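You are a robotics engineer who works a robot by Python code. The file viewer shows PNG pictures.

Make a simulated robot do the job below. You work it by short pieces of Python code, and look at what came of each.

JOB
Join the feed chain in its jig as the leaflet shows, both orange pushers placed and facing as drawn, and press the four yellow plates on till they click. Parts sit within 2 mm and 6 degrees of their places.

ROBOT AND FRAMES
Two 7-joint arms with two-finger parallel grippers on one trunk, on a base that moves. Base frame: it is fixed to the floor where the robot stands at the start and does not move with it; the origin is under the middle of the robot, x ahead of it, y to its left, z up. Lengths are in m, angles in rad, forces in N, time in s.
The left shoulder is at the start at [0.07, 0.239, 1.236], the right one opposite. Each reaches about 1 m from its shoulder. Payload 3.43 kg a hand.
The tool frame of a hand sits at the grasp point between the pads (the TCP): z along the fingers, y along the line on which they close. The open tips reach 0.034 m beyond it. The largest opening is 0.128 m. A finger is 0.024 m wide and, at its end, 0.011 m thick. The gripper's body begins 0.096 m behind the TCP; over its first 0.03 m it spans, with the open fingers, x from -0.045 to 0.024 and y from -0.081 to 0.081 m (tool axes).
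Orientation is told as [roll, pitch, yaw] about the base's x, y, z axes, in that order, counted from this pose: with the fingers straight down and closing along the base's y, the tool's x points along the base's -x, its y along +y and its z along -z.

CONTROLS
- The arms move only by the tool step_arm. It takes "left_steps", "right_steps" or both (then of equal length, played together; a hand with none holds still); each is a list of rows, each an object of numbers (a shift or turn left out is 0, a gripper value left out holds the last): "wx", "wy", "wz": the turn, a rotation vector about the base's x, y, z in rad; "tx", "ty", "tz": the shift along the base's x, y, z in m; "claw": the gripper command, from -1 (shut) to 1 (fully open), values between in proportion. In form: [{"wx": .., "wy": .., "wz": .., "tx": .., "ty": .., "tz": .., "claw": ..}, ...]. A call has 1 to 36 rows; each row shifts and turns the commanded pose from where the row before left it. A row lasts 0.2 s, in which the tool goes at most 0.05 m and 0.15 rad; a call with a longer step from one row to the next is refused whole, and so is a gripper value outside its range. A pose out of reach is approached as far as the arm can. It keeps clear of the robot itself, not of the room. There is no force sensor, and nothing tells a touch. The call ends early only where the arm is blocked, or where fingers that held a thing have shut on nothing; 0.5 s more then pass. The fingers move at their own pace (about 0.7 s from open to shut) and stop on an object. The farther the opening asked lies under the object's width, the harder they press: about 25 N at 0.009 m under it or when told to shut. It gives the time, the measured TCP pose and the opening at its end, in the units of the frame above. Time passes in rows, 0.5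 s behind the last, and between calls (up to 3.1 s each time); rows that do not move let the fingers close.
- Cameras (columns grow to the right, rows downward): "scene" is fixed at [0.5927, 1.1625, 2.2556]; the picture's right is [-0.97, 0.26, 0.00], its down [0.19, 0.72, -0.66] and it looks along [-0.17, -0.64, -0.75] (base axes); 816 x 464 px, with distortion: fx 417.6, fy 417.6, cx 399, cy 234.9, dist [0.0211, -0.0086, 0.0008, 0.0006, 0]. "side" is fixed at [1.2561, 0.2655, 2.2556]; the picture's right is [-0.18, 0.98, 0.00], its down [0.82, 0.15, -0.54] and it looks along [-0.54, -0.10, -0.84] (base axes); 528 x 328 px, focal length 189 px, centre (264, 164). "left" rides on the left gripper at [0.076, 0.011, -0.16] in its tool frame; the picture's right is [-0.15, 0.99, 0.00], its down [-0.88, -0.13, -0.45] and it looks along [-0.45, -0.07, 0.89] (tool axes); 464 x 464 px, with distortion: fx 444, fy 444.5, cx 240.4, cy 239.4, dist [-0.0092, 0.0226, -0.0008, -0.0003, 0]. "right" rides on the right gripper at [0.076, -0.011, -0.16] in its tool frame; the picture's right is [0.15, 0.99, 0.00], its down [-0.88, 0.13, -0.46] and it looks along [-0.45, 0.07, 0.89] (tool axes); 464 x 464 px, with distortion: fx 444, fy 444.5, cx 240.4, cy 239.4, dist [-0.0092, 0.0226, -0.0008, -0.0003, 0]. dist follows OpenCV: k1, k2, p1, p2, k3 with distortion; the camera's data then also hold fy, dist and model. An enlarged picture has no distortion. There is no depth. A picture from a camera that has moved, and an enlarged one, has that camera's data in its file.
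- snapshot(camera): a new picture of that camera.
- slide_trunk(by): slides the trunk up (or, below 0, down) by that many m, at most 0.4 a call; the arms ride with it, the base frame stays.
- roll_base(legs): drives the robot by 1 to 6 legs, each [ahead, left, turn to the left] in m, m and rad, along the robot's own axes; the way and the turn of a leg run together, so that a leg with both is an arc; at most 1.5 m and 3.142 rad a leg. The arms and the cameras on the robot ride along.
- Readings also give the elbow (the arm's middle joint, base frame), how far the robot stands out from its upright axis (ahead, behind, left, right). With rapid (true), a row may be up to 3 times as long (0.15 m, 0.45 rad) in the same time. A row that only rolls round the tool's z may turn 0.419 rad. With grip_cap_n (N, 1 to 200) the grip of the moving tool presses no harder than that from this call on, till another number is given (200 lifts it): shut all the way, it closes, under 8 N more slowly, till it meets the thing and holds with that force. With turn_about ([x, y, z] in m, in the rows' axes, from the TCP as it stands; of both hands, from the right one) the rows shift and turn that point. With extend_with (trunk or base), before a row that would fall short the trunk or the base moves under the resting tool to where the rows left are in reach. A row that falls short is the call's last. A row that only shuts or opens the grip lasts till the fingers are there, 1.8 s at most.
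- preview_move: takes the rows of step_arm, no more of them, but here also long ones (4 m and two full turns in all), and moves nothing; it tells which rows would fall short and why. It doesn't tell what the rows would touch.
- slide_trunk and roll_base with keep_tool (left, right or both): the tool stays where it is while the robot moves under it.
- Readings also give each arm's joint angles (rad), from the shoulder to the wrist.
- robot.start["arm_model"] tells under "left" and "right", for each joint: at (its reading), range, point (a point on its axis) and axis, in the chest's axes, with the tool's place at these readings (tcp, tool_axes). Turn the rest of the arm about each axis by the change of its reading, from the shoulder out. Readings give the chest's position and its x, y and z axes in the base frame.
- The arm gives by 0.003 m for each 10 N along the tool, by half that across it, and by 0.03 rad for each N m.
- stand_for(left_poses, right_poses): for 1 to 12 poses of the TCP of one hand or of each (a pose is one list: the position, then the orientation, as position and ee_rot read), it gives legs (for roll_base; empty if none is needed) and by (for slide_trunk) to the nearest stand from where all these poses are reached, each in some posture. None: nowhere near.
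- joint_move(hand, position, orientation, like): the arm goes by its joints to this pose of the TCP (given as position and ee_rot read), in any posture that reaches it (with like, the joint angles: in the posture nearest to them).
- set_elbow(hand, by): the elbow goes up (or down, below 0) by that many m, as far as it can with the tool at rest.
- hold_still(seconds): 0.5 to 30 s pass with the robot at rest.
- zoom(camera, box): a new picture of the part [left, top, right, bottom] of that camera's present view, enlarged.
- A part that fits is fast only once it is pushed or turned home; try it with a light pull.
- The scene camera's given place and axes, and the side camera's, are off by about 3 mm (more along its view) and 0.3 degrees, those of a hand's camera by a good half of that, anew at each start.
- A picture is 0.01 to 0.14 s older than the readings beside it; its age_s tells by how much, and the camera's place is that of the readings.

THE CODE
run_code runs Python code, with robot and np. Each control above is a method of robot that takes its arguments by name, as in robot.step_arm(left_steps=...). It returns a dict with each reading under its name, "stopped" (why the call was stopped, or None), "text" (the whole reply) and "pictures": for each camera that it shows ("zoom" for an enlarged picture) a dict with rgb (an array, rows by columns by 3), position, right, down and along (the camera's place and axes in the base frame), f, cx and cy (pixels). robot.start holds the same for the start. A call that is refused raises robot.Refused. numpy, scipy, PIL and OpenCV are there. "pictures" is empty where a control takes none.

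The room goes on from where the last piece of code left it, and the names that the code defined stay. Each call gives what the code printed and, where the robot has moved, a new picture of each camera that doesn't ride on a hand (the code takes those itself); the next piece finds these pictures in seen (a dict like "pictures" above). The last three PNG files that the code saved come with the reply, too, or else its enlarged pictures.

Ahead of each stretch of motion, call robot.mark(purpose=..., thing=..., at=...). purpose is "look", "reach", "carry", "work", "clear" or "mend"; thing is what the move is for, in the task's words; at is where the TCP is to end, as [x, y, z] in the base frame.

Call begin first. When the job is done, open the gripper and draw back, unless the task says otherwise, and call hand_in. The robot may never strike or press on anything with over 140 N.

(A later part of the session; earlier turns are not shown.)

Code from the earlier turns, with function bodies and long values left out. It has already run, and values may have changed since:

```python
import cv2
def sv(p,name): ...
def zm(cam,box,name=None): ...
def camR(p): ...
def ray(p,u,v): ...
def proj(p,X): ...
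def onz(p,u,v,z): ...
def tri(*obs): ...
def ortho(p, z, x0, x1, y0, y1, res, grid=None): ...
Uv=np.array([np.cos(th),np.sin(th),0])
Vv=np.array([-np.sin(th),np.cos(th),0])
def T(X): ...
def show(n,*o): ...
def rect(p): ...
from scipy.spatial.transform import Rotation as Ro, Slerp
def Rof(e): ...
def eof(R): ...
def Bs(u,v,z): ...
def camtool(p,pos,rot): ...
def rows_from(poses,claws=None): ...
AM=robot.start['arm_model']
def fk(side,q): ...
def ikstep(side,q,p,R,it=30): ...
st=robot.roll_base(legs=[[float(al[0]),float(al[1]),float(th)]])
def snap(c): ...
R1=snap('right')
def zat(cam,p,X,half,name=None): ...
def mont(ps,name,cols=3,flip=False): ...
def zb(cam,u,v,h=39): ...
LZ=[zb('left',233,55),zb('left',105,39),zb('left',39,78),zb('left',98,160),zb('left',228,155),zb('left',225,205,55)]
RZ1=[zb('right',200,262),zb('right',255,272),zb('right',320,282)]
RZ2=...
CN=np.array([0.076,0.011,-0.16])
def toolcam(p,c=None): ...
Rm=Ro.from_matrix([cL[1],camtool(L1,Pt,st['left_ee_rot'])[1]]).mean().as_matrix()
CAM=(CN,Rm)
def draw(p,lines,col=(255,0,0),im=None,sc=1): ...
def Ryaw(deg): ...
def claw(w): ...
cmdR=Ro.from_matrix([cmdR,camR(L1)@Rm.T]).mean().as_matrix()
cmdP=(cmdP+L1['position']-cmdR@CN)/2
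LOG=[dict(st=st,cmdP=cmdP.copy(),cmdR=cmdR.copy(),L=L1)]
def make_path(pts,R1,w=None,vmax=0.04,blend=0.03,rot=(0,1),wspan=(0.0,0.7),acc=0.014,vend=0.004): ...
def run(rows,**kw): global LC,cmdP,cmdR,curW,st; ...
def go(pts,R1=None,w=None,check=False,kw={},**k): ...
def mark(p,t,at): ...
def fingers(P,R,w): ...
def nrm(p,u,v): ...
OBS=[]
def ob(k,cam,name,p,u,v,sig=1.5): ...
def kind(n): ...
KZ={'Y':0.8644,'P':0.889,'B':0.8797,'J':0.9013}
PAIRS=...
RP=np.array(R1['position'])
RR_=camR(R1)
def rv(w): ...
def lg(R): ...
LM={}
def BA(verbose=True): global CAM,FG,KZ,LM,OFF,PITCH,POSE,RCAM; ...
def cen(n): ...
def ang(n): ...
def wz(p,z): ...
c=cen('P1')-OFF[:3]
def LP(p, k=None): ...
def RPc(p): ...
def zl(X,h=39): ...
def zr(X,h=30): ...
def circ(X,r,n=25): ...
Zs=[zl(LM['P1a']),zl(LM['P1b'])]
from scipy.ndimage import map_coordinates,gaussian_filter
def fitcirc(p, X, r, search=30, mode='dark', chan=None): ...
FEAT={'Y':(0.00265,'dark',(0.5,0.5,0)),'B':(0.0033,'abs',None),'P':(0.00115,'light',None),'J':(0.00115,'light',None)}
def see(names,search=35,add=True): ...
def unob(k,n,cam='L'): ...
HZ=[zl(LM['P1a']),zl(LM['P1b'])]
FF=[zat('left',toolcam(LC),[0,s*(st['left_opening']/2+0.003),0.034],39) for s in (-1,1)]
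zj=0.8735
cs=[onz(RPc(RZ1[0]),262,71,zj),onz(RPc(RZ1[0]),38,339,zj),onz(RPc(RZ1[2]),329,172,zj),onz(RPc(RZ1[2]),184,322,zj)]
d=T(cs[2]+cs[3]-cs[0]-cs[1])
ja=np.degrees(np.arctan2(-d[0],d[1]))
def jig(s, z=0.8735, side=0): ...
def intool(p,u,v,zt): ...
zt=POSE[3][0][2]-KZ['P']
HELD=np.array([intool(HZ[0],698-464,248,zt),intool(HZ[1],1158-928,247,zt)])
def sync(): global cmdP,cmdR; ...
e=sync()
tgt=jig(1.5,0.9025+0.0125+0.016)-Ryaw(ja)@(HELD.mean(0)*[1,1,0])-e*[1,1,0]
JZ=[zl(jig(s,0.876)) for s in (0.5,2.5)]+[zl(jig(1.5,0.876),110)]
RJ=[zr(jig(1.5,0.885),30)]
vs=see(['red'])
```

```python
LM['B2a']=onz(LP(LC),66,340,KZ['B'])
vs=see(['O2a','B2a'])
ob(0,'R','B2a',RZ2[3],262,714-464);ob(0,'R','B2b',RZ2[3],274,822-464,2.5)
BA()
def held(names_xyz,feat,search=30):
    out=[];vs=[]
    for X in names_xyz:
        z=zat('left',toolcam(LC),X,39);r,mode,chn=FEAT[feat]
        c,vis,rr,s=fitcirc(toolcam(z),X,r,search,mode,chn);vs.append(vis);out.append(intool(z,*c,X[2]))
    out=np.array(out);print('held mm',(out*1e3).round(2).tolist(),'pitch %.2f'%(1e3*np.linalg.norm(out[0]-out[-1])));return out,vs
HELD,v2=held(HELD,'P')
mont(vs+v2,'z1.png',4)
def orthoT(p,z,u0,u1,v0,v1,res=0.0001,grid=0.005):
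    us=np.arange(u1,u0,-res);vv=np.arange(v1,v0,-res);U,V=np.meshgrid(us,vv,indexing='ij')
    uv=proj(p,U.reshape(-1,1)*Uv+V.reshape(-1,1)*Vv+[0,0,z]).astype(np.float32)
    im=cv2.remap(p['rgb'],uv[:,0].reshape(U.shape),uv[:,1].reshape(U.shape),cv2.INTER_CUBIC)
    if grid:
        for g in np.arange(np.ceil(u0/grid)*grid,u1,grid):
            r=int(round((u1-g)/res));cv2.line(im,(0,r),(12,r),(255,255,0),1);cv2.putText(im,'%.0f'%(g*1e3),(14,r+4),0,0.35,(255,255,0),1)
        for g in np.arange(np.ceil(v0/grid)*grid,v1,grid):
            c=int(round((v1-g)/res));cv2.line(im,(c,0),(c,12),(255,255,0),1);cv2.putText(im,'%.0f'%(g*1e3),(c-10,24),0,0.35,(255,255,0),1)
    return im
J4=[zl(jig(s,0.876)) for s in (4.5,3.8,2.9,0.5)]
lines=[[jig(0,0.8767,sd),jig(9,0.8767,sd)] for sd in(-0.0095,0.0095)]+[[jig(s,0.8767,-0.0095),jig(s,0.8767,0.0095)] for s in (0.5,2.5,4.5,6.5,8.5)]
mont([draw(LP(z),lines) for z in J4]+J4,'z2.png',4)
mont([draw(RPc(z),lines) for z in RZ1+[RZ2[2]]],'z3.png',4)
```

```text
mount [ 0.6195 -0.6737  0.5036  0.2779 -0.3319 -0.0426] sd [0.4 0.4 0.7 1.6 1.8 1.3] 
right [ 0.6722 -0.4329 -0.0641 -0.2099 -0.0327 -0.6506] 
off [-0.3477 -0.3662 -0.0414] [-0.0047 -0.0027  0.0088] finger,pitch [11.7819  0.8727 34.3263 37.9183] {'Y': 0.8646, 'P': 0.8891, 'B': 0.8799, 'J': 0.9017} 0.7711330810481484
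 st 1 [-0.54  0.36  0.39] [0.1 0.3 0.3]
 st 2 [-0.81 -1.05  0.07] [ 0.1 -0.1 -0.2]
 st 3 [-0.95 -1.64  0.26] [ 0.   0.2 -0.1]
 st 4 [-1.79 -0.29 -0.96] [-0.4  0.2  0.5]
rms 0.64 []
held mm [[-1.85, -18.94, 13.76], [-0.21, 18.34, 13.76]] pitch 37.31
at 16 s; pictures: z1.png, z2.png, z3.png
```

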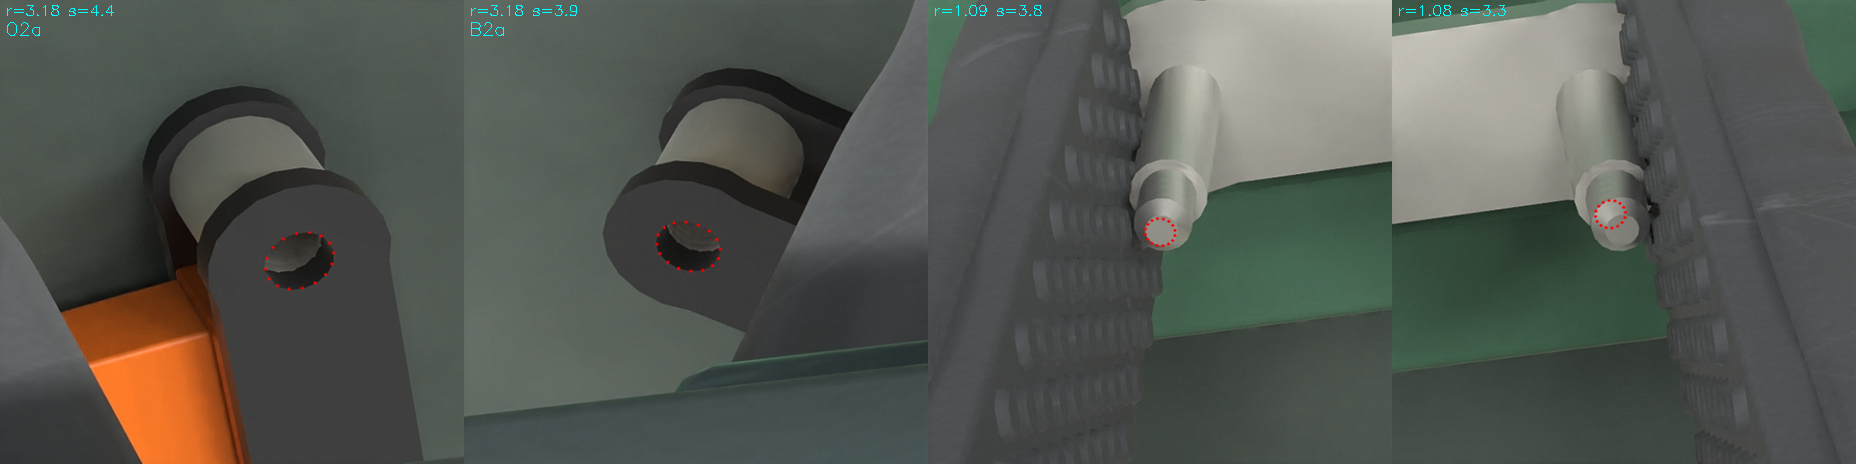

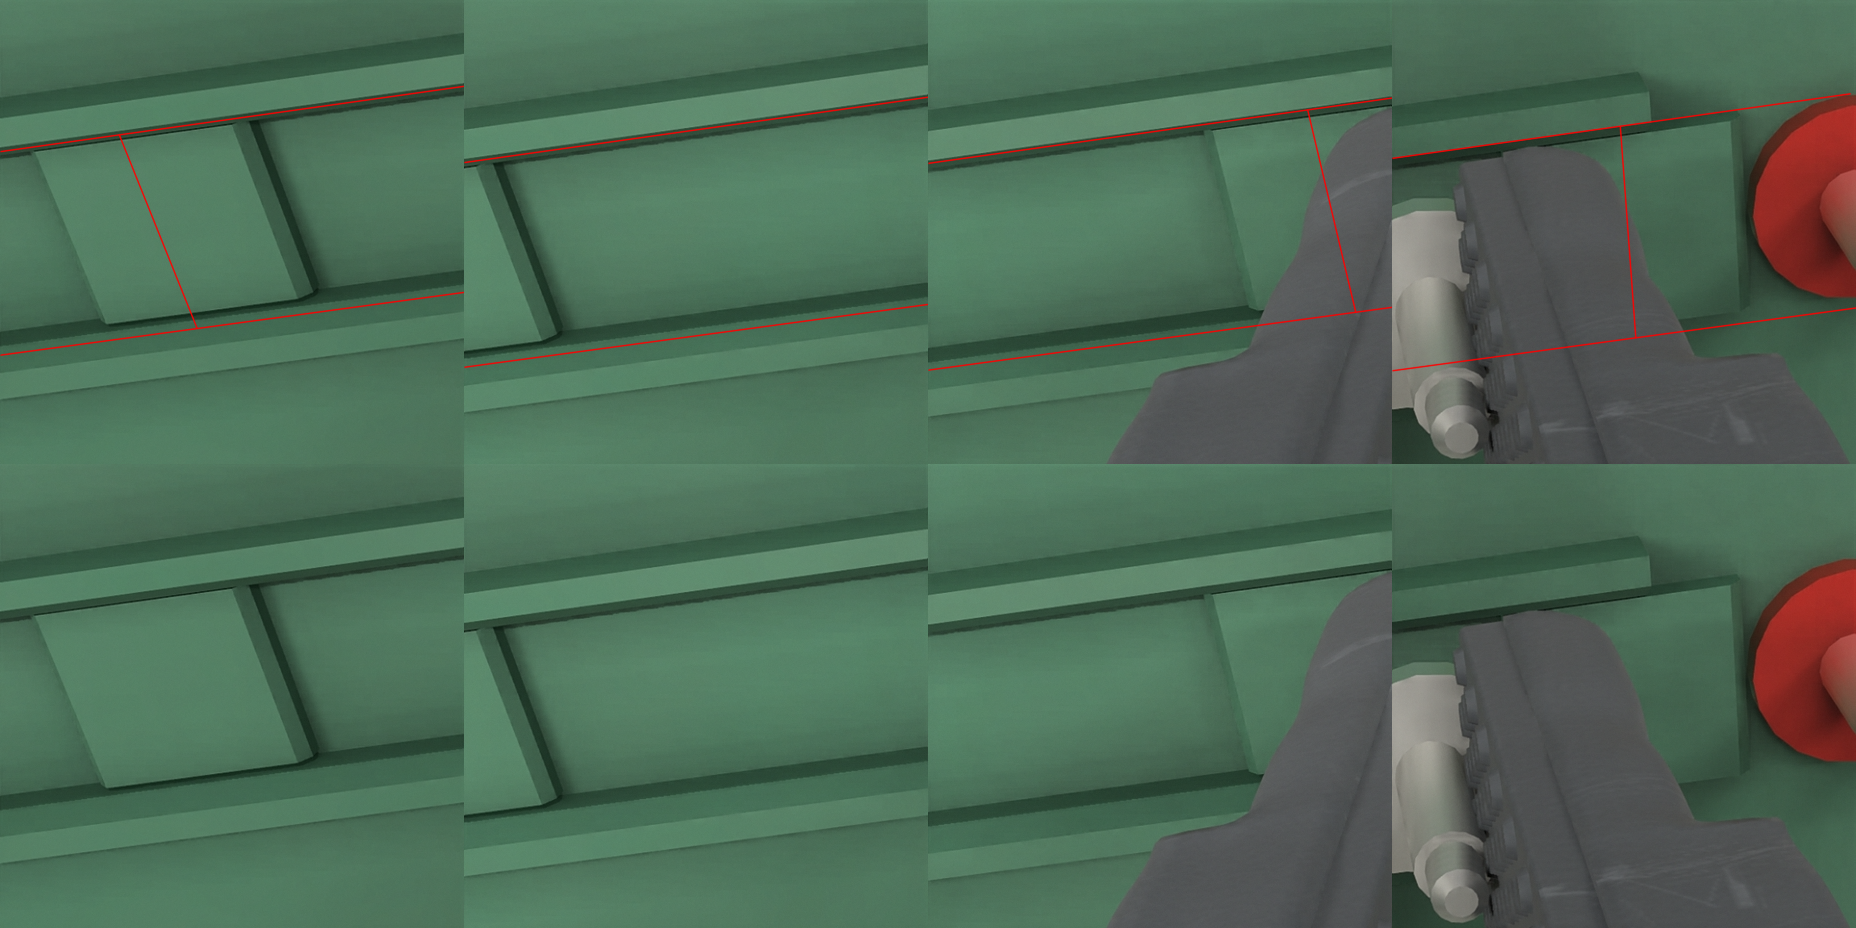

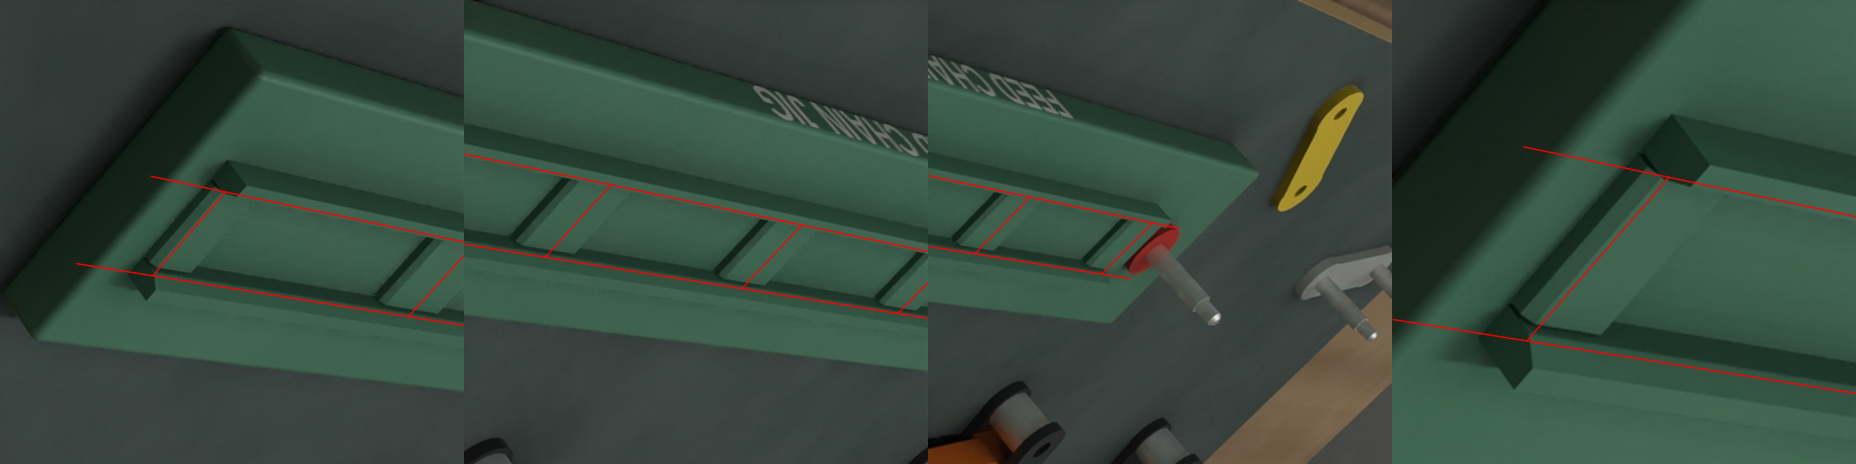

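```python
RSEG=[0];RPRI=[(RP,RR_)]
def seg(k): return max(i for i,s in enumerate(RSEG) if s<=k)
def BA(verbose=True):
    global CAM,RCAM,LM,POSE,KZ,PITCH,OFF,FG,ROFF
    ks=list(range(len(LOG)));names=sorted({o[2] for o in OBS if isinstance(o[2],str)})
    for n in names:
        if n not in LM:
            k,cam,_,xy,_=[o for o in OBS if o[2]==n][0]
            if cam=='L': o=LOG[k]['cmdP']+LOG[k]['cmdR']@CN;d=LOG[k]['cmdR']@Rm@np.r_[xy,1]
            else: o=RPRI[seg(k)][0];d=RPRI[seg(k)][1]@np.r_[xy,1]
            LM[n]=o+d*(KZ.get(kind(n),0.875)-o[2])/d[2]
    kk=list(KZ);nr=len(RSEG);NK=10;NR=NK+len(kk);N0=NR+6*nr;N1=N0+6*len(ks)
    x=np.r_[np.zeros(6),[0.012,0.001,0.034,0.038],[KZ[k] for k in kk],np.zeros(6*nr),np.zeros(6*len(ks)),np.concatenate([LM[n] for n in names])]
    ni={n:i for i,n in enumerate(names)}
    meas=[]
    for l in LOG:
        Rc=camR(l['L'])@Rm.T
        meas.append([np.r_[l['st']['left_position']-l['cmdP'],lg(Rof(l['st']['left_ee_rot'])@l['cmdR'].T)],np.r_[l['L']['position']-Rc@CN-l['cmdP'],lg(Rc@l['cmdR'].T)]])
    meas=np.array(meas);cP=np.array([l['cmdP'] for l in LOG]);cRr=np.array([l['cmdR'] for l in LOG])
    x[N0:N1]=meas.mean(1).ravel()
    ct=np.array([bool(l.get('contact')) for l in LOG]);wcmd=np.where(ct[1:]|ct[:-1],0.1,1)[:,None]
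    sg=np.r_[[0.0008]*3,[0.0013]*3];sc=np.r_[[0.0012]*3,[0.004]*3]
    oK=np.array([o[0] for o in OBS]);oL=np.array([o[1]=='L' for o in OBS]);oF=np.array([not isinstance(o[2],str) for o in OBS])
    oN=np.array([ni.get(o[2],0) for o in OBS]);oXY=np.array([o[3] for o in OBS]);oS=np.array([o[4] for o in OBS])[:,None]
    oG=np.array([seg(o[0]) for o in OBS]);oFx=np.array([o[2][1] if f else 0 for o,f in zip(OBS,oF)]);oFy=np.array([o[2][2] if f else 0 for o,f in zip(OBS,oF)])
    oW=np.array([LOG[k]['st']['left_opening'] for k in oK])
    kn=np.array([(ni[n],kk.index(kind(n))) for n in names if kind(n)]);pr=np.array([(ni[a],ni[b]) for a,b in PAIRS if a in ni and b in ni])
    rp0=np.array([r[0] for r in RPRI]);rR0=np.array([r[1] for r in RPRI])
    def un(x):
        S=x[N0:N1].reshape(-1,6);Q=x[NR:N0].reshape(-1,6)
        return S,x[N1:].reshape(-1,3),cP+S[:,:3],Ro.from_rotvec(S[:,3:]).as_matrix()@cRr,Q,rp0+Q[:,:3],Ro.from_rotvec(Q[:,3:]).as_matrix()@rR0
    def f(x):
        S,X,P,R,Q,rp,rR=un(x);c=CN+x[0:3];Rc=rv(x[3:6])@Rm
        Fp=np.stack([oFx*x[6],oFy*(oW/2+x[7]),oW*0+x[8]],1)
        W=np.where(oF[:,None],P[oK]+np.einsum('nij,nj->ni',R[oK],Fp),X[oN])
        q=np.where(oL[:,None],(np.einsum('ni,nij->nj',W-P[oK],R[oK])-c)@Rc,np.einsum('ni,nij->nj',W-rp[oG],rR[oG]))
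        return np.concatenate([((q[:,:2]/q[:,2:]-oXY)/oS).ravel(),x[0:3]/0.002,x[3:6]/0.003,(x[6:10]-[0.012,0.001,0.034,0.038])/[0.0005,0.001,0.0005,0.00005],(Q/np.r_[[0.002]*3,[0.0035]*3]).ravel(),
          ((S[:,None]-meas)/sg).ravel(),(np.diff(S,axis=0)/sc*wcmd).ravel(),(X[kn[:,0],2]-x[NK+kn[:,1]])/0.00012,(np.linalg.norm(X[pr[:,0]]-X[pr[:,1]],axis=1)-x[9])/0.00005])
    no=2*len(OBS)
    for it in range(5):
        r=f(x)
        if it<3:
            J=np.zeros((len(r),len(x)))
            for i in range(len(x)):
                x2=x.copy();x2[i]+=1e-6;J[:,i]=(f(x2)-r)/1e-6
        w=np.ones(len(r))
        if it>1: w[:no]=np.sqrt(np.minimum(1,2/np.maximum(np.abs(r[:no]),1e-9)))
        Jw=J*w[:,None];H=Jw.T@Jw+np.eye(len(x))*100
        x=x-np.linalg.solve(H,Jw.T@(r*w))
    S,X,P,R,Q,rp,rR=un(x);CAM=(CN+x[0:3],rv(x[3:6])@Rm);RCAM=(rp[-1],rR[-1])
    LM.update({n:X[ni[n]] for n in names});POSE={k:(P[k],R[k]) for k in ks};KZ={k:x[NK+i] for i,k in enumerate(kk)};PITCH=x[9];OFF=S[-1].copy();OFF[3:]*=0.5;FG=x[6:9]
    sd=np.sqrt(np.diag(np.linalg.inv(H)))
    if verbose:
        print('mount',(x[:6]*1e3).round(2),'sd',(sd[:6]*1e3).round(1),'finger,pitch',(x[6:10]*1e3).round(2),{k:round(float(v),4) for k,v in KZ.items()},'sdz %.2f'%(sd[NK]*1e3))
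    for k in ks[-3 if verbose else -1:]: print(' st',k,T(P[k]),'off',(T(S[k,:3])*1e3).round(2),(T(S[k,3:])*1e3).round(1))
    d=f(x)[:no].reshape(-1,2);print('rms',np.sqrt((d**2).mean()).round(2),[(o[:3],e.round(1)) for o,e in zip(OBS,d) if np.abs(e).max()>2.5])
FEAT['B']=(0.00318,'abs',None)
def fitcirc(p,X,r,search=30,mode='dark',chan=None):
    im=p['rgb'].astype(float);g=im.mean(2) if chan is None else im@np.array(chan,float)
    g=gaussian_filter(g,0.8)
    c=proj(p,X)[0];e=proj(p,circ(X,r,49)[:-1])-c;n=e/np.linalg.norm(e,axis=1)[:,None]
    def smp(a): return map_coordinates(g,[a[...,1],a[...,0]],order=1,mode='nearest')
    def score(cs,s=1.0):
        d=smp(cs[:,None]+e*s+1.5*n)-smp(cs[:,None]+e*s-1.5*n)
        if mode=='light':
            ins=smp(cs[:,None]+np.vstack([e[::3]*0.75*s,e[::6]*0.4*s]))
            return np.sqrt(np.abs(d)).mean(1)-0.5*ins.std(1)
        d={'dark':d,'abs':np.abs(d)}[mode]
        return (np.sign(d)*np.sqrt(np.abs(d))).mean(1)-(0.3*smp(cs[:,None]+e[::2]*s+5*n[::2]).std(1) if mode=='abs' else 0)
    gs=np.stack(np.meshgrid(*[np.arange(-search,search+1,1.0)]*2),-1).reshape(-1,2)
    s1=score(c+gs);c1=(c+gs)[s1.argmax()]
    g2=np.stack(np.meshgrid(*[np.arange(-2,2.1,0.25)]*2),-1).reshape(-1,2)+c1
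    best=max(((score(g2,s).max(),s,g2[score(g2,s).argmax()]) for s in 1+np.arange(-0.05,0.051,0.0125)),key=lambda t:t[0])
    vis=p['rgb'].copy()
    for q in (best[2]+e*best[1])[::3]: cv2.circle(vis,tuple(np.int32(q*16)),14,(255,0,0),-1,cv2.LINE_AA,4)
    cv2.putText(vis,'r=%.2f s=%.1f'%(r*best[1]*1e3,best[0]),(5,15),0,0.5,(0,255,255),1)
    return best[2],vis,r*best[1],best[0]
ob(4,'L','ridge',J4[3],1649-1392,92,2);ob(0,'R','ridge',RZ2[0],255,137,2);ob(0,'L','ridge',LZ[2],1001-928,192,2)
import time;t0=time.time();BA();print(time.time()-t0)
print(T(LM['ridge']),T(LM['red']))
HELD[:,2]=POSE[3][0][2]-KZ['P'];HELD[1,:2]=[-0.0017,0.019]
HELD,v2=held(HELD,'P');mont(v2,'z1.png',2)
p=LP(J4[0]);zr_=LM['ridge'][2]
print('ridges',T(onz(p,0,120,zr_)),T(onz(p,0,146,zr_)),T(onz(p,0,377,zr_)),'block',[T(onz(p,u,v,0.8767)) for u,v in((234,124),(297,298),(35,152),(108,324))])
p=RPc(RZ2[2]);print('ridge ends',T(onz(p,1245-928,165,zr_)),T(onz(p,1050-928,388,zr_)))
p=LP(LZ[2],0);print('ridge ends',T(onz(p,1001-928,192,zr_)),T(onz(p,1049-928,335,zr_)))
```

```text
mount [ 0.8  -0.07  0.7   2.88 -2.49  1.32] sd [0.4 0.4 0.7 1.6 1.7 1.3] finger,pitch [11.73  0.77 33.96 37.99] {'Y': 0.8647, 'P': 0.8893, 'B': 0.8801, 'J': 0.9019} sdz 0.72
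 st 2 [0.5971 0.8575 0.9033] off [-1.57 -2.    0.77] [ 1.2 -1.3 -0.9]
 st 3 [0.5971 0.8569 0.9033] off [-1.59 -2.63  0.82] [ 0.7  1.5 -0.1]
 st 4 [0.6447 0.6378 0.93  ] off [-2.12 -0.9  -0.98] [-2.5  0.8  3.4]
rms 0.8 [((0, 'L', 'ridge'), array([-0.3, -6.7]))]
0.0719754695892334
[0.635  0.6767 0.8788] [0.6474 0.6934 0.9019]
held mm [[-2.03, -18.83, 14.03], [-1.88, 19.13, 14.03]] pitch 37.96
ridges [0.6347 0.5137 0.8788] [0.637  0.5128 0.8788] [0.6585 0.5039 0.8788] block [array([0.6387, 0.5324, 0.8767]), array([0.6556, 0.5321, 0.8767]), array([0.6387, 0.5142, 0.8767]), array([0.6556, 0.5143, 0.8767])]
ridge ends [0.6346 0.3712 0.8788] [0.6605 0.371  0.8788]
ridge ends [0.637  0.6761 0.8788] [0.6601 0.6759 0.8788]
at 16 s; pictures: z1.png
```

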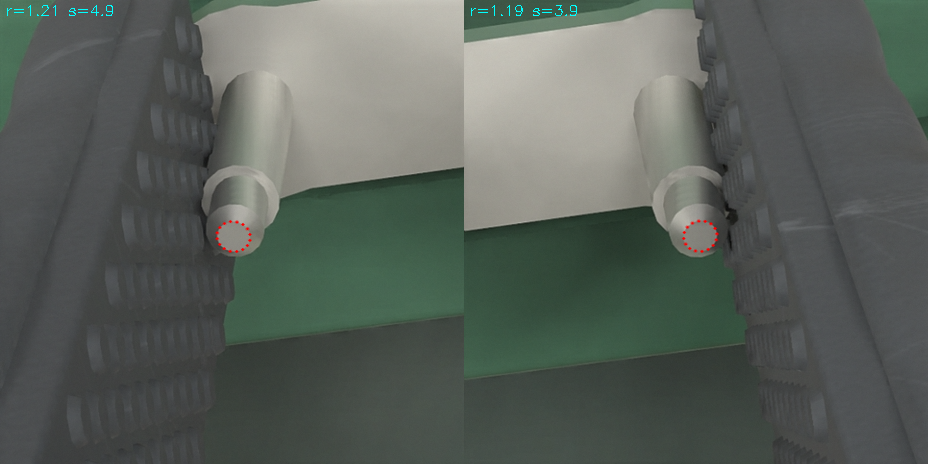

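```python
unob(0,'ridge');BA(False);ja=0.03
def cur(): return POSE[len(LOG)-1]
def place_pose(Ta,Tb,H=None,level=True):
    # commanded pose that brings the held points H onto Ta,Tb (yaw + shift from the fitted pose)
    H=HELD if H is None else H
    P,R=cur();W=P+H@R.T
    a=W[1]-W[0];b=Tb-Ta
    dy=np.arctan2(a[0]*b[1]-a[1]*b[0],a[:2]@b[:2])
    Rn=rv([0,0,dy])@R;Pn=(Ta+Tb)/2-Rn@H.mean(0)
    print('shift mm',(T(Pn-P)*1e3).round(2),'dyaw %.2f'%np.degrees(dy))
    return cmdP+Pn-P,rv([0,0,dy])@cmdR
Pn,Rn=place_pose(jig(2,KZ['J']+0.0003),jig(1,KZ['J']+0.0003))
rows=make_path([wz(Pn,cmdP[2]-0.006),Pn],Rn,blend=0.003,vmax=0.008,rot=(0,0.5))
t_=robot.preview_move(left_steps=rows)['text'];print(t_)
if 'every row' in t_:
    mark('carry','first pin link',Pn);run(rows)
    vs=see(['red','O2a']);BA(False)
    H2,v2=held(HELD,'P');P,R=cur();print([(T(w-jig(s,KZ['J']))*1e3).round(2) for w,s in zip(P+H2@R.T,(2,1))])
    mont([LC]+vs+v2+[zr(jig(1.5,0.88),25)],'z1.png')
```

```text
st 4 [0.6445 0.6377 0.9302] off [-2.28 -0.96 -0.85] [-2.3  0.8  3.3]
rms 0.44 []
shift mm [  1.04  -1.38 -14.2 ] dyaw -0.23
left hand would fall short: row 2 (row 2: joint 1, 2 at its end (1 is at the shoulder); short by 0.008 m and 0.0 rad; another posture of the arm reaches the last pose; with extend_with the robot looks for a place from which the rows are in reach)
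at 16 s; pictures: scene, side
```

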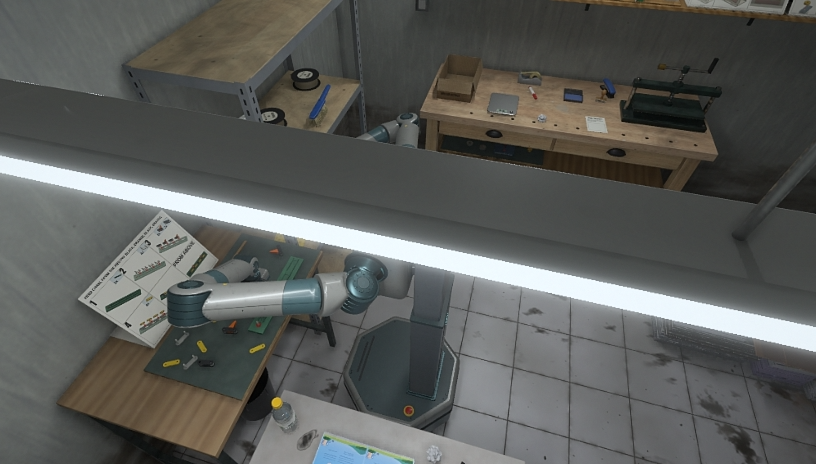

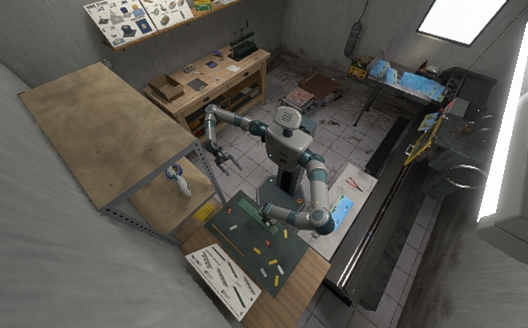

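```python
m=AM['left'];rng=np.random.default_rng(0);N=3000000
Qs=np.stack([rng.uniform(-1.15,0.3,N),rng.uniform(1.7,2.565,N),rng.uniform(-0.8,1.8,N),rng.uniform(0.5,2.51,N)],1)
Wp=np.tile(np.array(m['point'][5]),(N,1))
for i in (3,2,1,0):
    a=np.array(m['axis'][i]);a/=np.linalg.norm(a);p=np.array(m['point'][i])
    Wp=Ro.from_rotvec(a*(Qs[:,i:i+1]-m['at'][i])).apply(Wp-p)+p
mg=np.min([Qs[:,0]+1.152,2.566-Qs[:,1],Qs[:,1]-1.7,2.513-Qs[:,3],0.5*(Qs[:,3]-0.5)],0)
ix=np.round((Wp-[-0.2,-0.3,-0.4])/0.015).astype(int);ok=((ix>=0)&(ix<[75,95,60])).all(1)
MG=np.full((75,95,60),-1.0);np.maximum.at(MG,tuple(ix[ok].T),mg[ok])
task=np.array([(u,v,z+0.236) for u,v in [(0.647,0.675),(0.647,0.408),(0.81,0.885),(0.89,0.81),(0.82,0.465),(0.75,0.875),(0.74,0.53),(0.75,0.355),(0.74,0.73),(0.611,0.775),(0.872,0.904)] for z in (0.896,0.97)])
res=[]
for bu in np.arange(0.04,0.29,0.02):
  for bv in np.arange(0.1,0.51,0.02):
    for h in np.radians(np.arange(-50,6,5)):
      for dz in (0,-0.05,-0.1,-0.15,-0.2):
        w=Ro.from_euler('z',-h).apply(task-[bu,bv,1.2365+dz]);i=np.clip(np.round((w-[-0.2,-0.3,-0.4])/0.015).astype(int),0,[74,94,59])
        res.append((MG[tuple(i.T)].min(),bu,bv,np.degrees(h),dz))
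res=np.array(res)
for dz in (0,-0.05,-0.1,-0.15,-0.2):
    for h in (0,-10,-20,-30,-40,-50):
        r=res[(res[:,4]==dz)&(np.abs(res[:,3]-h)<1)];print(r[np.argmax(r[:,0])])
```

```text
[-1.    0.04  0.1   0.    0.  ]
[  0.0035   0.22     0.22   -10.       0.    ]
[ -1.     0.04   0.1  -20.     0.  ]
[ -1.     0.04   0.1  -30.     0.  ]
[ -1.     0.04   0.1  -40.     0.  ]
[ -1.     0.04   0.1  -50.     0.  ]
[ 0.0066  0.28    0.18    0.     -0.05  ]
[  0.0517   0.22     0.22   -10.      -0.05  ]
[  0.0465   0.12     0.3    -20.      -0.05  ]
[  0.0284   0.06     0.4    -30.      -0.05  ]
[ -1.     0.04   0.1  -40.    -0.05]
[ -1.     0.04   0.1  -50.    -0.05]
[ 0.0381  0.26    0.18    0.     -0.1   ]
[  0.1038   0.2      0.2    -10.      -0.1   ]
[  0.0883   0.12     0.3    -20.      -0.1   ]
[  0.076   0.08    0.42  -30.     -0.1  ]
[ -1.     0.04   0.1  -40.    -0.1 ]
[ -1.     0.04   0.1  -50.    -0.1 ]
[ 0.079  0.24   0.18   0.    -0.15 ]
[  0.1109   0.2      0.24   -10.      -0.15  ]
[  0.1301   0.12     0.3    -20.      -0.15  ]
[  0.1186   0.08     0.42   -30.      -0.15  ]
[ -1.     0.04   0.1  -40.    -0.15]
[ -1.     0.04   0.1  -50.    -0.15]
[ 0.0946  0.26    0.18    0.     -0.2   ]
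[  0.1434   0.2      0.24   -10.      -0.2   ]
[  0.1403   0.12     0.32   -20.      -0.2   ]
[  0.1182   0.06     0.42   -30.      -0.2   ]
[ -1.     0.04   0.1  -40.    -0.2 ]
[ -1.     0.04   0.1  -50.    -0.2 ]
at 16 s; pictures: none, as the robot has not moved
```

```python
def logst(s,newcmd=None):
    global st,LC,cmdP,cmdR
    st=s;LC=snap('left')
    if newcmd: cmdP,cmdR=newcmd
    LOG.append(dict(st={k:v for k,v in st.items() if k!='pictures'},cmdP=cmdP.copy(),cmdR=cmdR.copy(),L=LC,contact=True))
    print('#%d'%(len(LOG)-1),st['stopped'],T(st['left_position']),st['left_ee_rot'],st['left_joint angles'],st['chest position'])
mark('carry','first pin link',Pn)
logst(robot.slide_trunk(by=-0.03,keep_tool='left'))
R1=snap('right');RSEG.append(len(LOG)-1);RPRI.append((np.array(R1['position']),camR(R1)))
RCAM=RPRI[-1]
def seeR(names,search=25,h=30,add=True):
    k=len(LOG)-1;vs=[]
    for n in names:
        z=zr(LM[n],h);r,mode,chn=FEAT[kind(n)]
        c,vis,rr,s=fitcirc(RPc(z),LM[n],r,search,mode,chn);cv2.putText(vis,'R '+n,(5,35),0,0.6,(0,255,255),1);vs.append(vis)
        LOG[k].setdefault('SR',{})[n]=z
        if add: ob(k,'R',n,z,*c)
    return vs
BA(False)
vs=see(['red','O2a','B2a']);vs+=seeR(['B2a','O2a','Y1a','Y1b']);BA(False)
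mont([R1]+vs,'z1.png',4)
Pn,Rn=place_pose(jig(2,KZ['J']+0.0003),jig(1,KZ['J']+0.0003))
```

```text
#5 None [0.6451 0.6386 0.9306] [-0.003, 0.001, -0.532] [-1.079, 2.543, 0.798, 2.203, 1.648, -0.958, 1.405] [0.3696, 0.2892, 1.2056]
 st 5 [0.6453 0.6382 0.9304] off [-1.5  -0.52 -0.61] [-2.1  0.7  3.3]
rms 0.44 []
 st 5 [0.6451 0.6379 0.9306] off [-1.72 -0.79 -0.38] [-2.4  0.6  3.7]
rms 0.69 [((5, 'R', 'B2a'), array([ 4.6, -0.9])), ((5, 'R', 'O2a'), array([-2.7,  1.4]))]
shift mm [  0.87  -1.75 -15.08] dyaw -0.25
at 17 s; pictures: scene, side, z1.png
```

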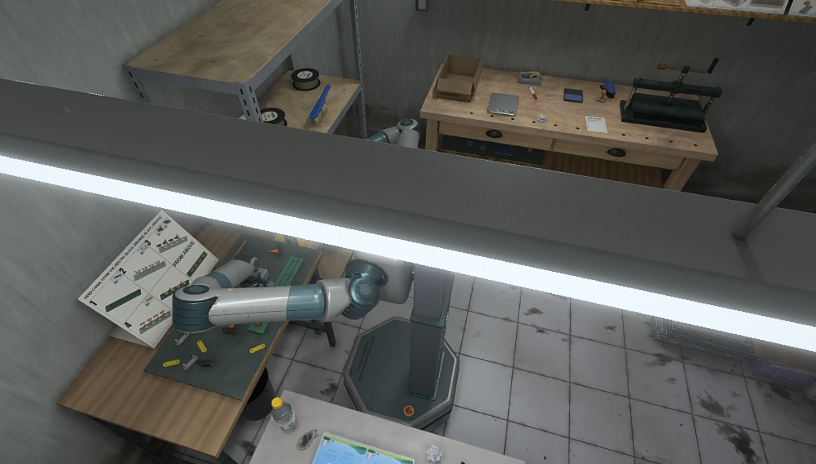

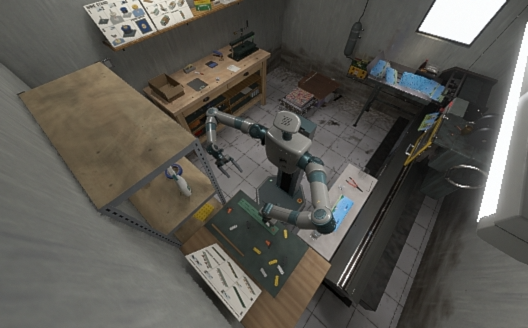

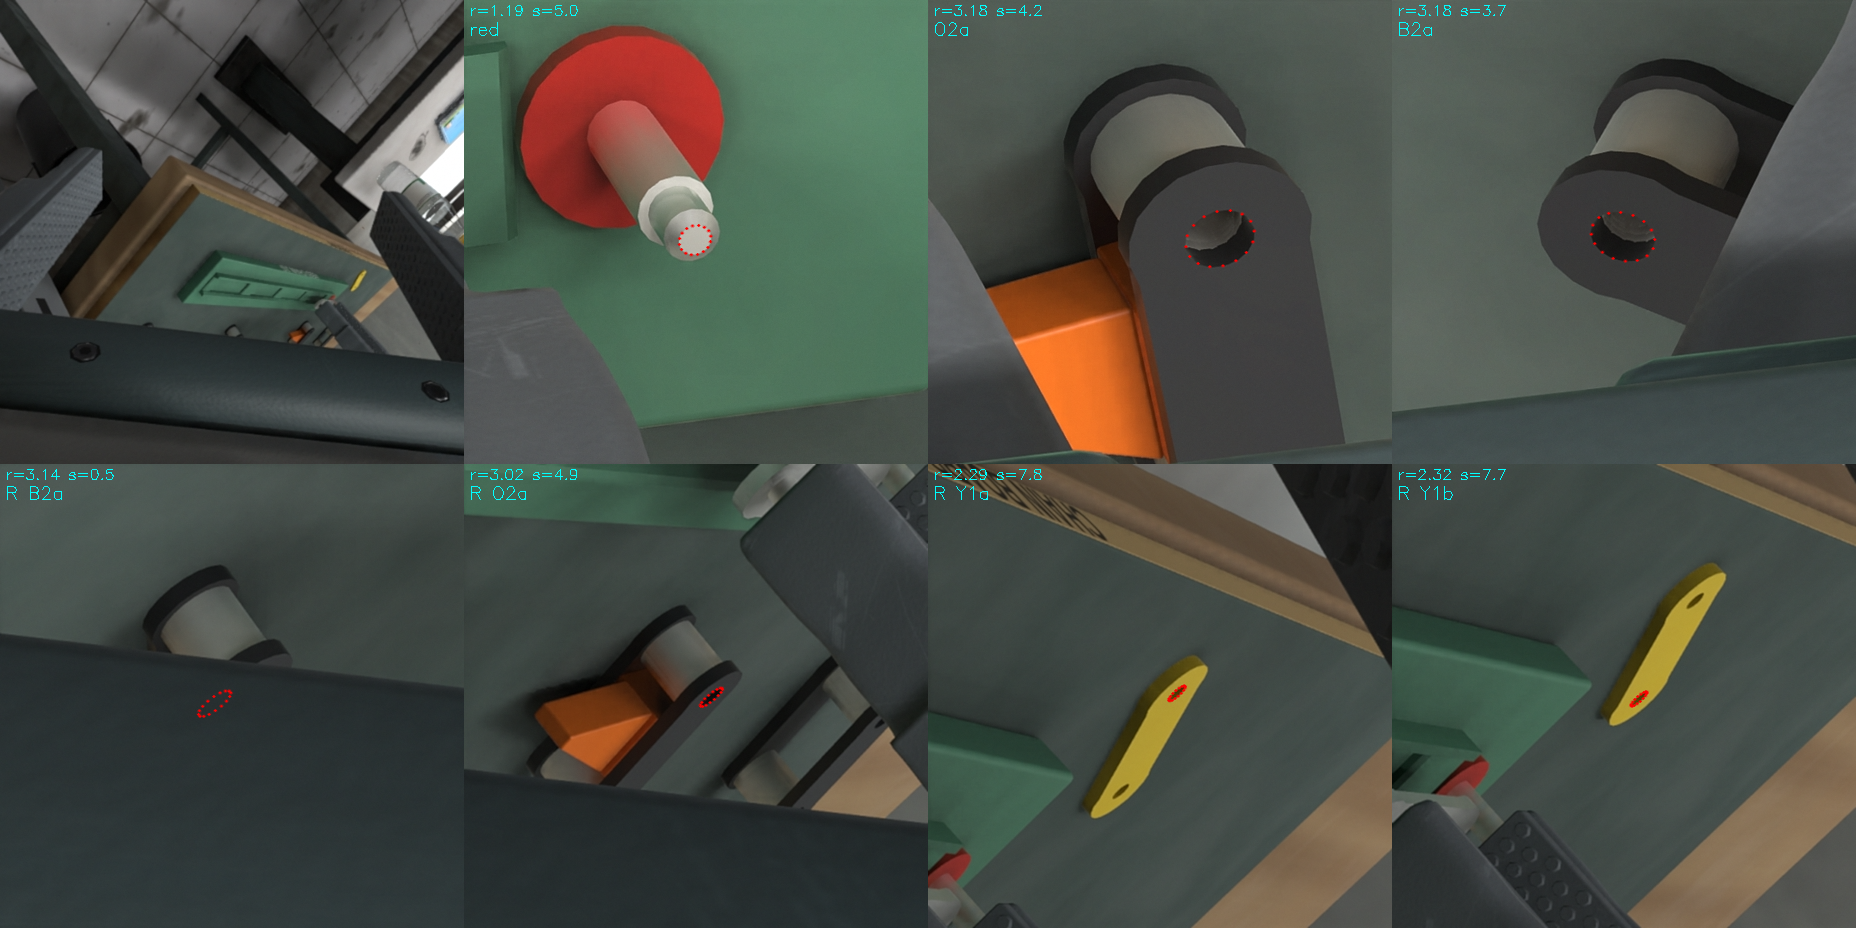

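```python
unob(5,'B2a','R')
z=zr(Bs(0.647,0.371,0.8788),20);RE=z
ob(0,'R','re1',RZ2[2],1245-928,165);ob(0,'R','re2',RZ2[2],1050-928,388);LM['re1']=Bs(0.6346,0.3712,0.8788);LM['re2']=Bs(0.6605,0.371,0.8788)
BA(False)
Pn,Rn=place_pose(jig(2,KZ['J']+0.0003),jig(1,KZ['J']+0.0003))
rows=make_path([wz(Pn,cmdP[2]-0.006),Pn],Rn,blend=0.003,vmax=0.007,rot=(0,0.5))
t_=robot.preview_move(left_steps=rows)['text'];print(t_)
def herr(H,ss,z): 
    P,R=cur();print('held-target mm',[(T(w-jig(s,z))*1e3).round(2) for w,s in zip(P+H@R.T,ss)])
if 'every row' in t_:
    mark('carry','first pin link',Pn);run(rows)
    vs=see(['red']);BA(False)
    H2,v2=held(HELD,'P');herr(H2,(2,1),KZ['J'])
    mont([LC]+vs+v2+[zr(jig(1.5,0.88),25),RE],'z1.png')
```

```text
st 5 [0.645  0.6382 0.9304] off [-1.82 -0.45 -0.61] [-2.   0.7  3.4]
rms 0.42 []
shift mm [  0.64  -1.91 -14.32] dyaw -0.24
every row is in reach
#6 t=18.3 n=4 stopped=None cmd [0.6474 0.6368 0.9167] yaw -0.4 open 0.0425
  read-cmd mm [-1.5  0.3 -1.9] mrad [ 0.   3.  -0.8] | cam-cmd [-1.3 -0.2 -3.3] [-0.1  4.2  0.9]
  q [-1.108  2.557  0.785  2.19   1.616 -0.939  1.412] elbow [0.5684 0.9012 1.3519] chest z 1.2058
 st 6 [0.6466 0.6366 0.9143] off [-0.79 -0.14 -2.36] [-0.   3.6 -0. ]
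rms 0.41 []
held mm [[-2.06, -18.87, 14.03], [-1.87, 19.09, 14.03]] pitch 37.96
held-target mm [array([ 1.09,  0.27, -1.39]), array([ 1.18,  0.23, -1.39])]
at 18 s; pictures: scene, side, z1.png
```

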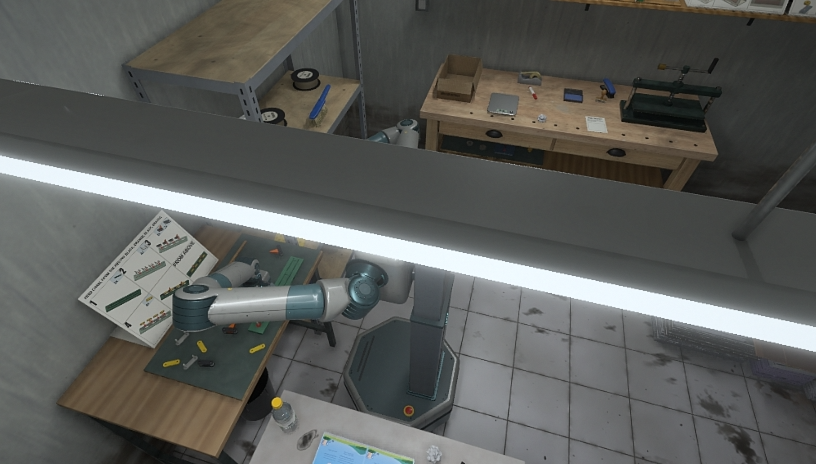

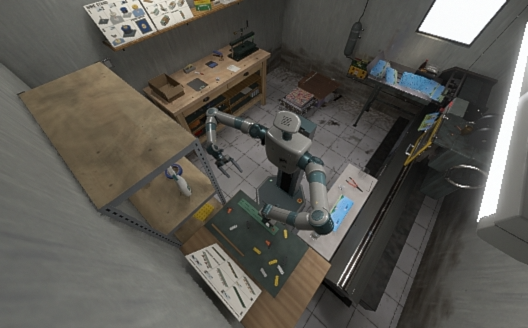

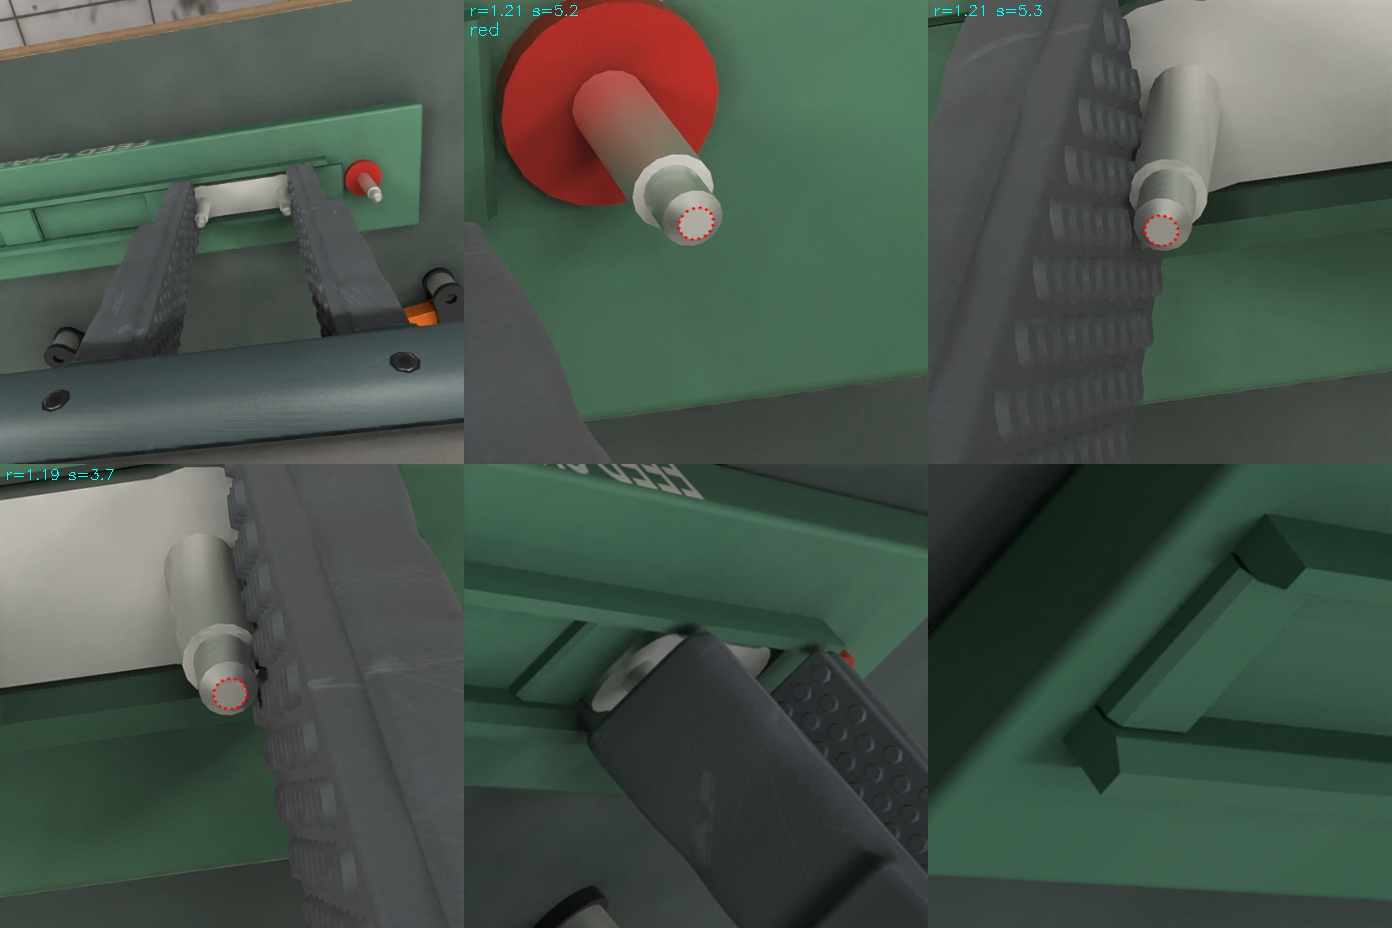

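```python
ob(5,'R','re1',RE,1305-928,567-464);ob(5,'R','re2',RE,1101-928,793-464)
Rh=rv([0,0,-0.514])
def tochest(p,R): return Rh.T@(p-np.array(st['chest position'])),Rh.T@R
def fkw(q):
    p,R,pts=fk('left',q);c=np.array(st['chest position']);return c+Rh@p,Rh@R,c+pts@Rh.T
qc=np.array(st['left_joint angles'])
def follow(q,pa,Ra,pb,Rb,n=12):
    sl=Slerp([0,1],Ro.from_matrix([Ra,Rb]))
    for s in np.linspace(0,1,n)[1:]: q,e=ikstep('left',q,*tochest(pa+(pb-pa)*s,sl(s).as_matrix()))
    return q,e
for A_,B_ in [((0.647,0.64,1.0),(0.81,0.885,1.0)),((0.62,0.8,1.0),(0.81,0.885,1.0)),((0.65,0.9,1.0),(0.81,0.885,1.0))]:
  qa,e=follow(qc,cmdP,cmdR,Bs(*A_),Ryaw(0))
  for seed in ([1.7,0.9,-1.7,1.6,1.5,-1.2,0.6],[2.1,0.8,-2.3,1.6,1.9,-1.2,0.6],[1.2,0.9,-1.0,1.6,1.1,-1.6,0.6],[0.9,0.6,-0.4,1.6,0.6,-1.9,0.6]):
    qb,e2=ikstep('left',seed,*tochest(Bs(*B_),Ryaw(-17.7)),it=60)
    tr=[fkw(qa+(qb-qa)*s) for s in np.linspace(0,1,21)]
    dv=max(np.linalg.norm(t[0]-(Bs(*A_)+(Bs(*B_)-Bs(*A_))*s)) for t,s in zip(tr,np.linspace(0,1,21)))
    print(A_,qa.round(2),qb.round(2),round(e,4),round(e2,4),'dev %.2f'%dv,'minz %.3f'%min(t[0][2] for t in tr),'mid',T(tr[10][0]))
```

```text
(0.647, 0.64, 1.0) [-0.96  2.51  0.85  2.19  1.82 -1.05  1.29] [ 1.75  0.95 -1.79  1.46  1.68 -1.52  0.17] 0.0 0.0 dev 0.33 minz 0.920 mid [0.6083 1.0586 1.0075]
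(0.647, 0.64, 1.0) [-0.96  2.51  0.85  2.19  1.82 -1.05  1.29] [ 2.04  0.86 -2.28  1.46  1.92 -1.28  0.11] 0.0 0.0 dev 0.32 minz 0.886 mid [0.6057 1.0213 0.9582]
(0.647, 0.64, 1.0) [-0.96  2.51  0.85  2.19  1.82 -1.05  1.29] [ 1.3   0.91 -1.06  1.46  1.37 -1.85  0.16] 0.0 0.0 dev 0.34 minz 0.951 mid [0.6239 1.0789 1.0543]
(0.647, 0.64, 1.0) [-0.96  2.51  0.85  2.19  1.82 -1.05  1.29] [ 1.15  0.83 -0.76  1.46  1.21 -2.01  0.11] 0.0 0.0001 dev 0.35 minz 0.957 mid [0.6301 1.0877 1.0675]
(0.62, 0.8, 1.0) [-0.79  2.11  0.65  2.21  1.76 -1.19  0.95] [ 1.75  0.95 -1.79  1.46  1.68 -1.52  0.17] 0.0 0.0 dev 0.19 minz 0.904 mid [0.6178 0.9895 0.9352]
(0.62, 0.8, 1.0) [-0.79  2.11  0.65  2.21  1.76 -1.19  0.95] [ 2.04  0.86 -2.28  1.46  1.92 -1.28  0.11] 0.0 0.0 dev 0.18 minz 0.874 mid [0.6187 0.9358 0.8979]
(0.62, 0.8, 1.0) [-0.79  2.11  0.65  2.21  1.76 -1.19  0.95] [ 1.3   0.91 -1.06  1.46  1.37 -1.85  0.16] 0.0 0.0 dev 0.21 minz 0.934 mid [0.6219 1.0318 0.973 ]
(0.62, 0.8, 1.0) [-0.79  2.11  0.65  2.21  1.76 -1.19  0.95] [ 1.15  0.83 -0.76  1.46  1.21 -2.01  0.11] 0.0 0.0001 dev 0.22 minz 0.940 mid [0.6244 1.0473 0.9836]
(0.65, 0.9, 1.0) [-0.75  1.97  0.6   2.    1.77 -1.29  0.63] [ 1.75  0.95 -1.79  1.46  1.68 -1.52  0.17] 0.0 0.0 dev 0.18 minz 0.892 mid [0.6258 1.0006 0.9099]
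(0.65, 0.9, 1.0) [-0.75  1.97  0.6   2.    1.77 -1.29  0.63] [ 2.04  0.86 -2.28  1.46  1.92 -1.28  0.11] 0.0 0.0 dev 0.17 minz 0.862 mid [0.6317 0.9443 0.8746]
(0.65, 0.9, 1.0) [-0.75  1.97  0.6   2.    1.77 -1.29  0.63] [ 1.3   0.91 -1.06  1.46  1.37 -1.85  0.16] 0.0 0.0 dev 0.20 minz 0.919 mid [0.6217 1.0458 0.9433]
(0.65, 0.9, 1.0) [-0.75  1.97  0.6   2.    1.77 -1.29  0.63] [ 1.15  0.83 -0.76  1.46  1.21 -2.01  0.11] 0.0 0.0001 dev 0.21 minz 0.923 mid [0.6204 1.0615 0.9511]
at 18 s; pictures: none, as the robot has not moved
```

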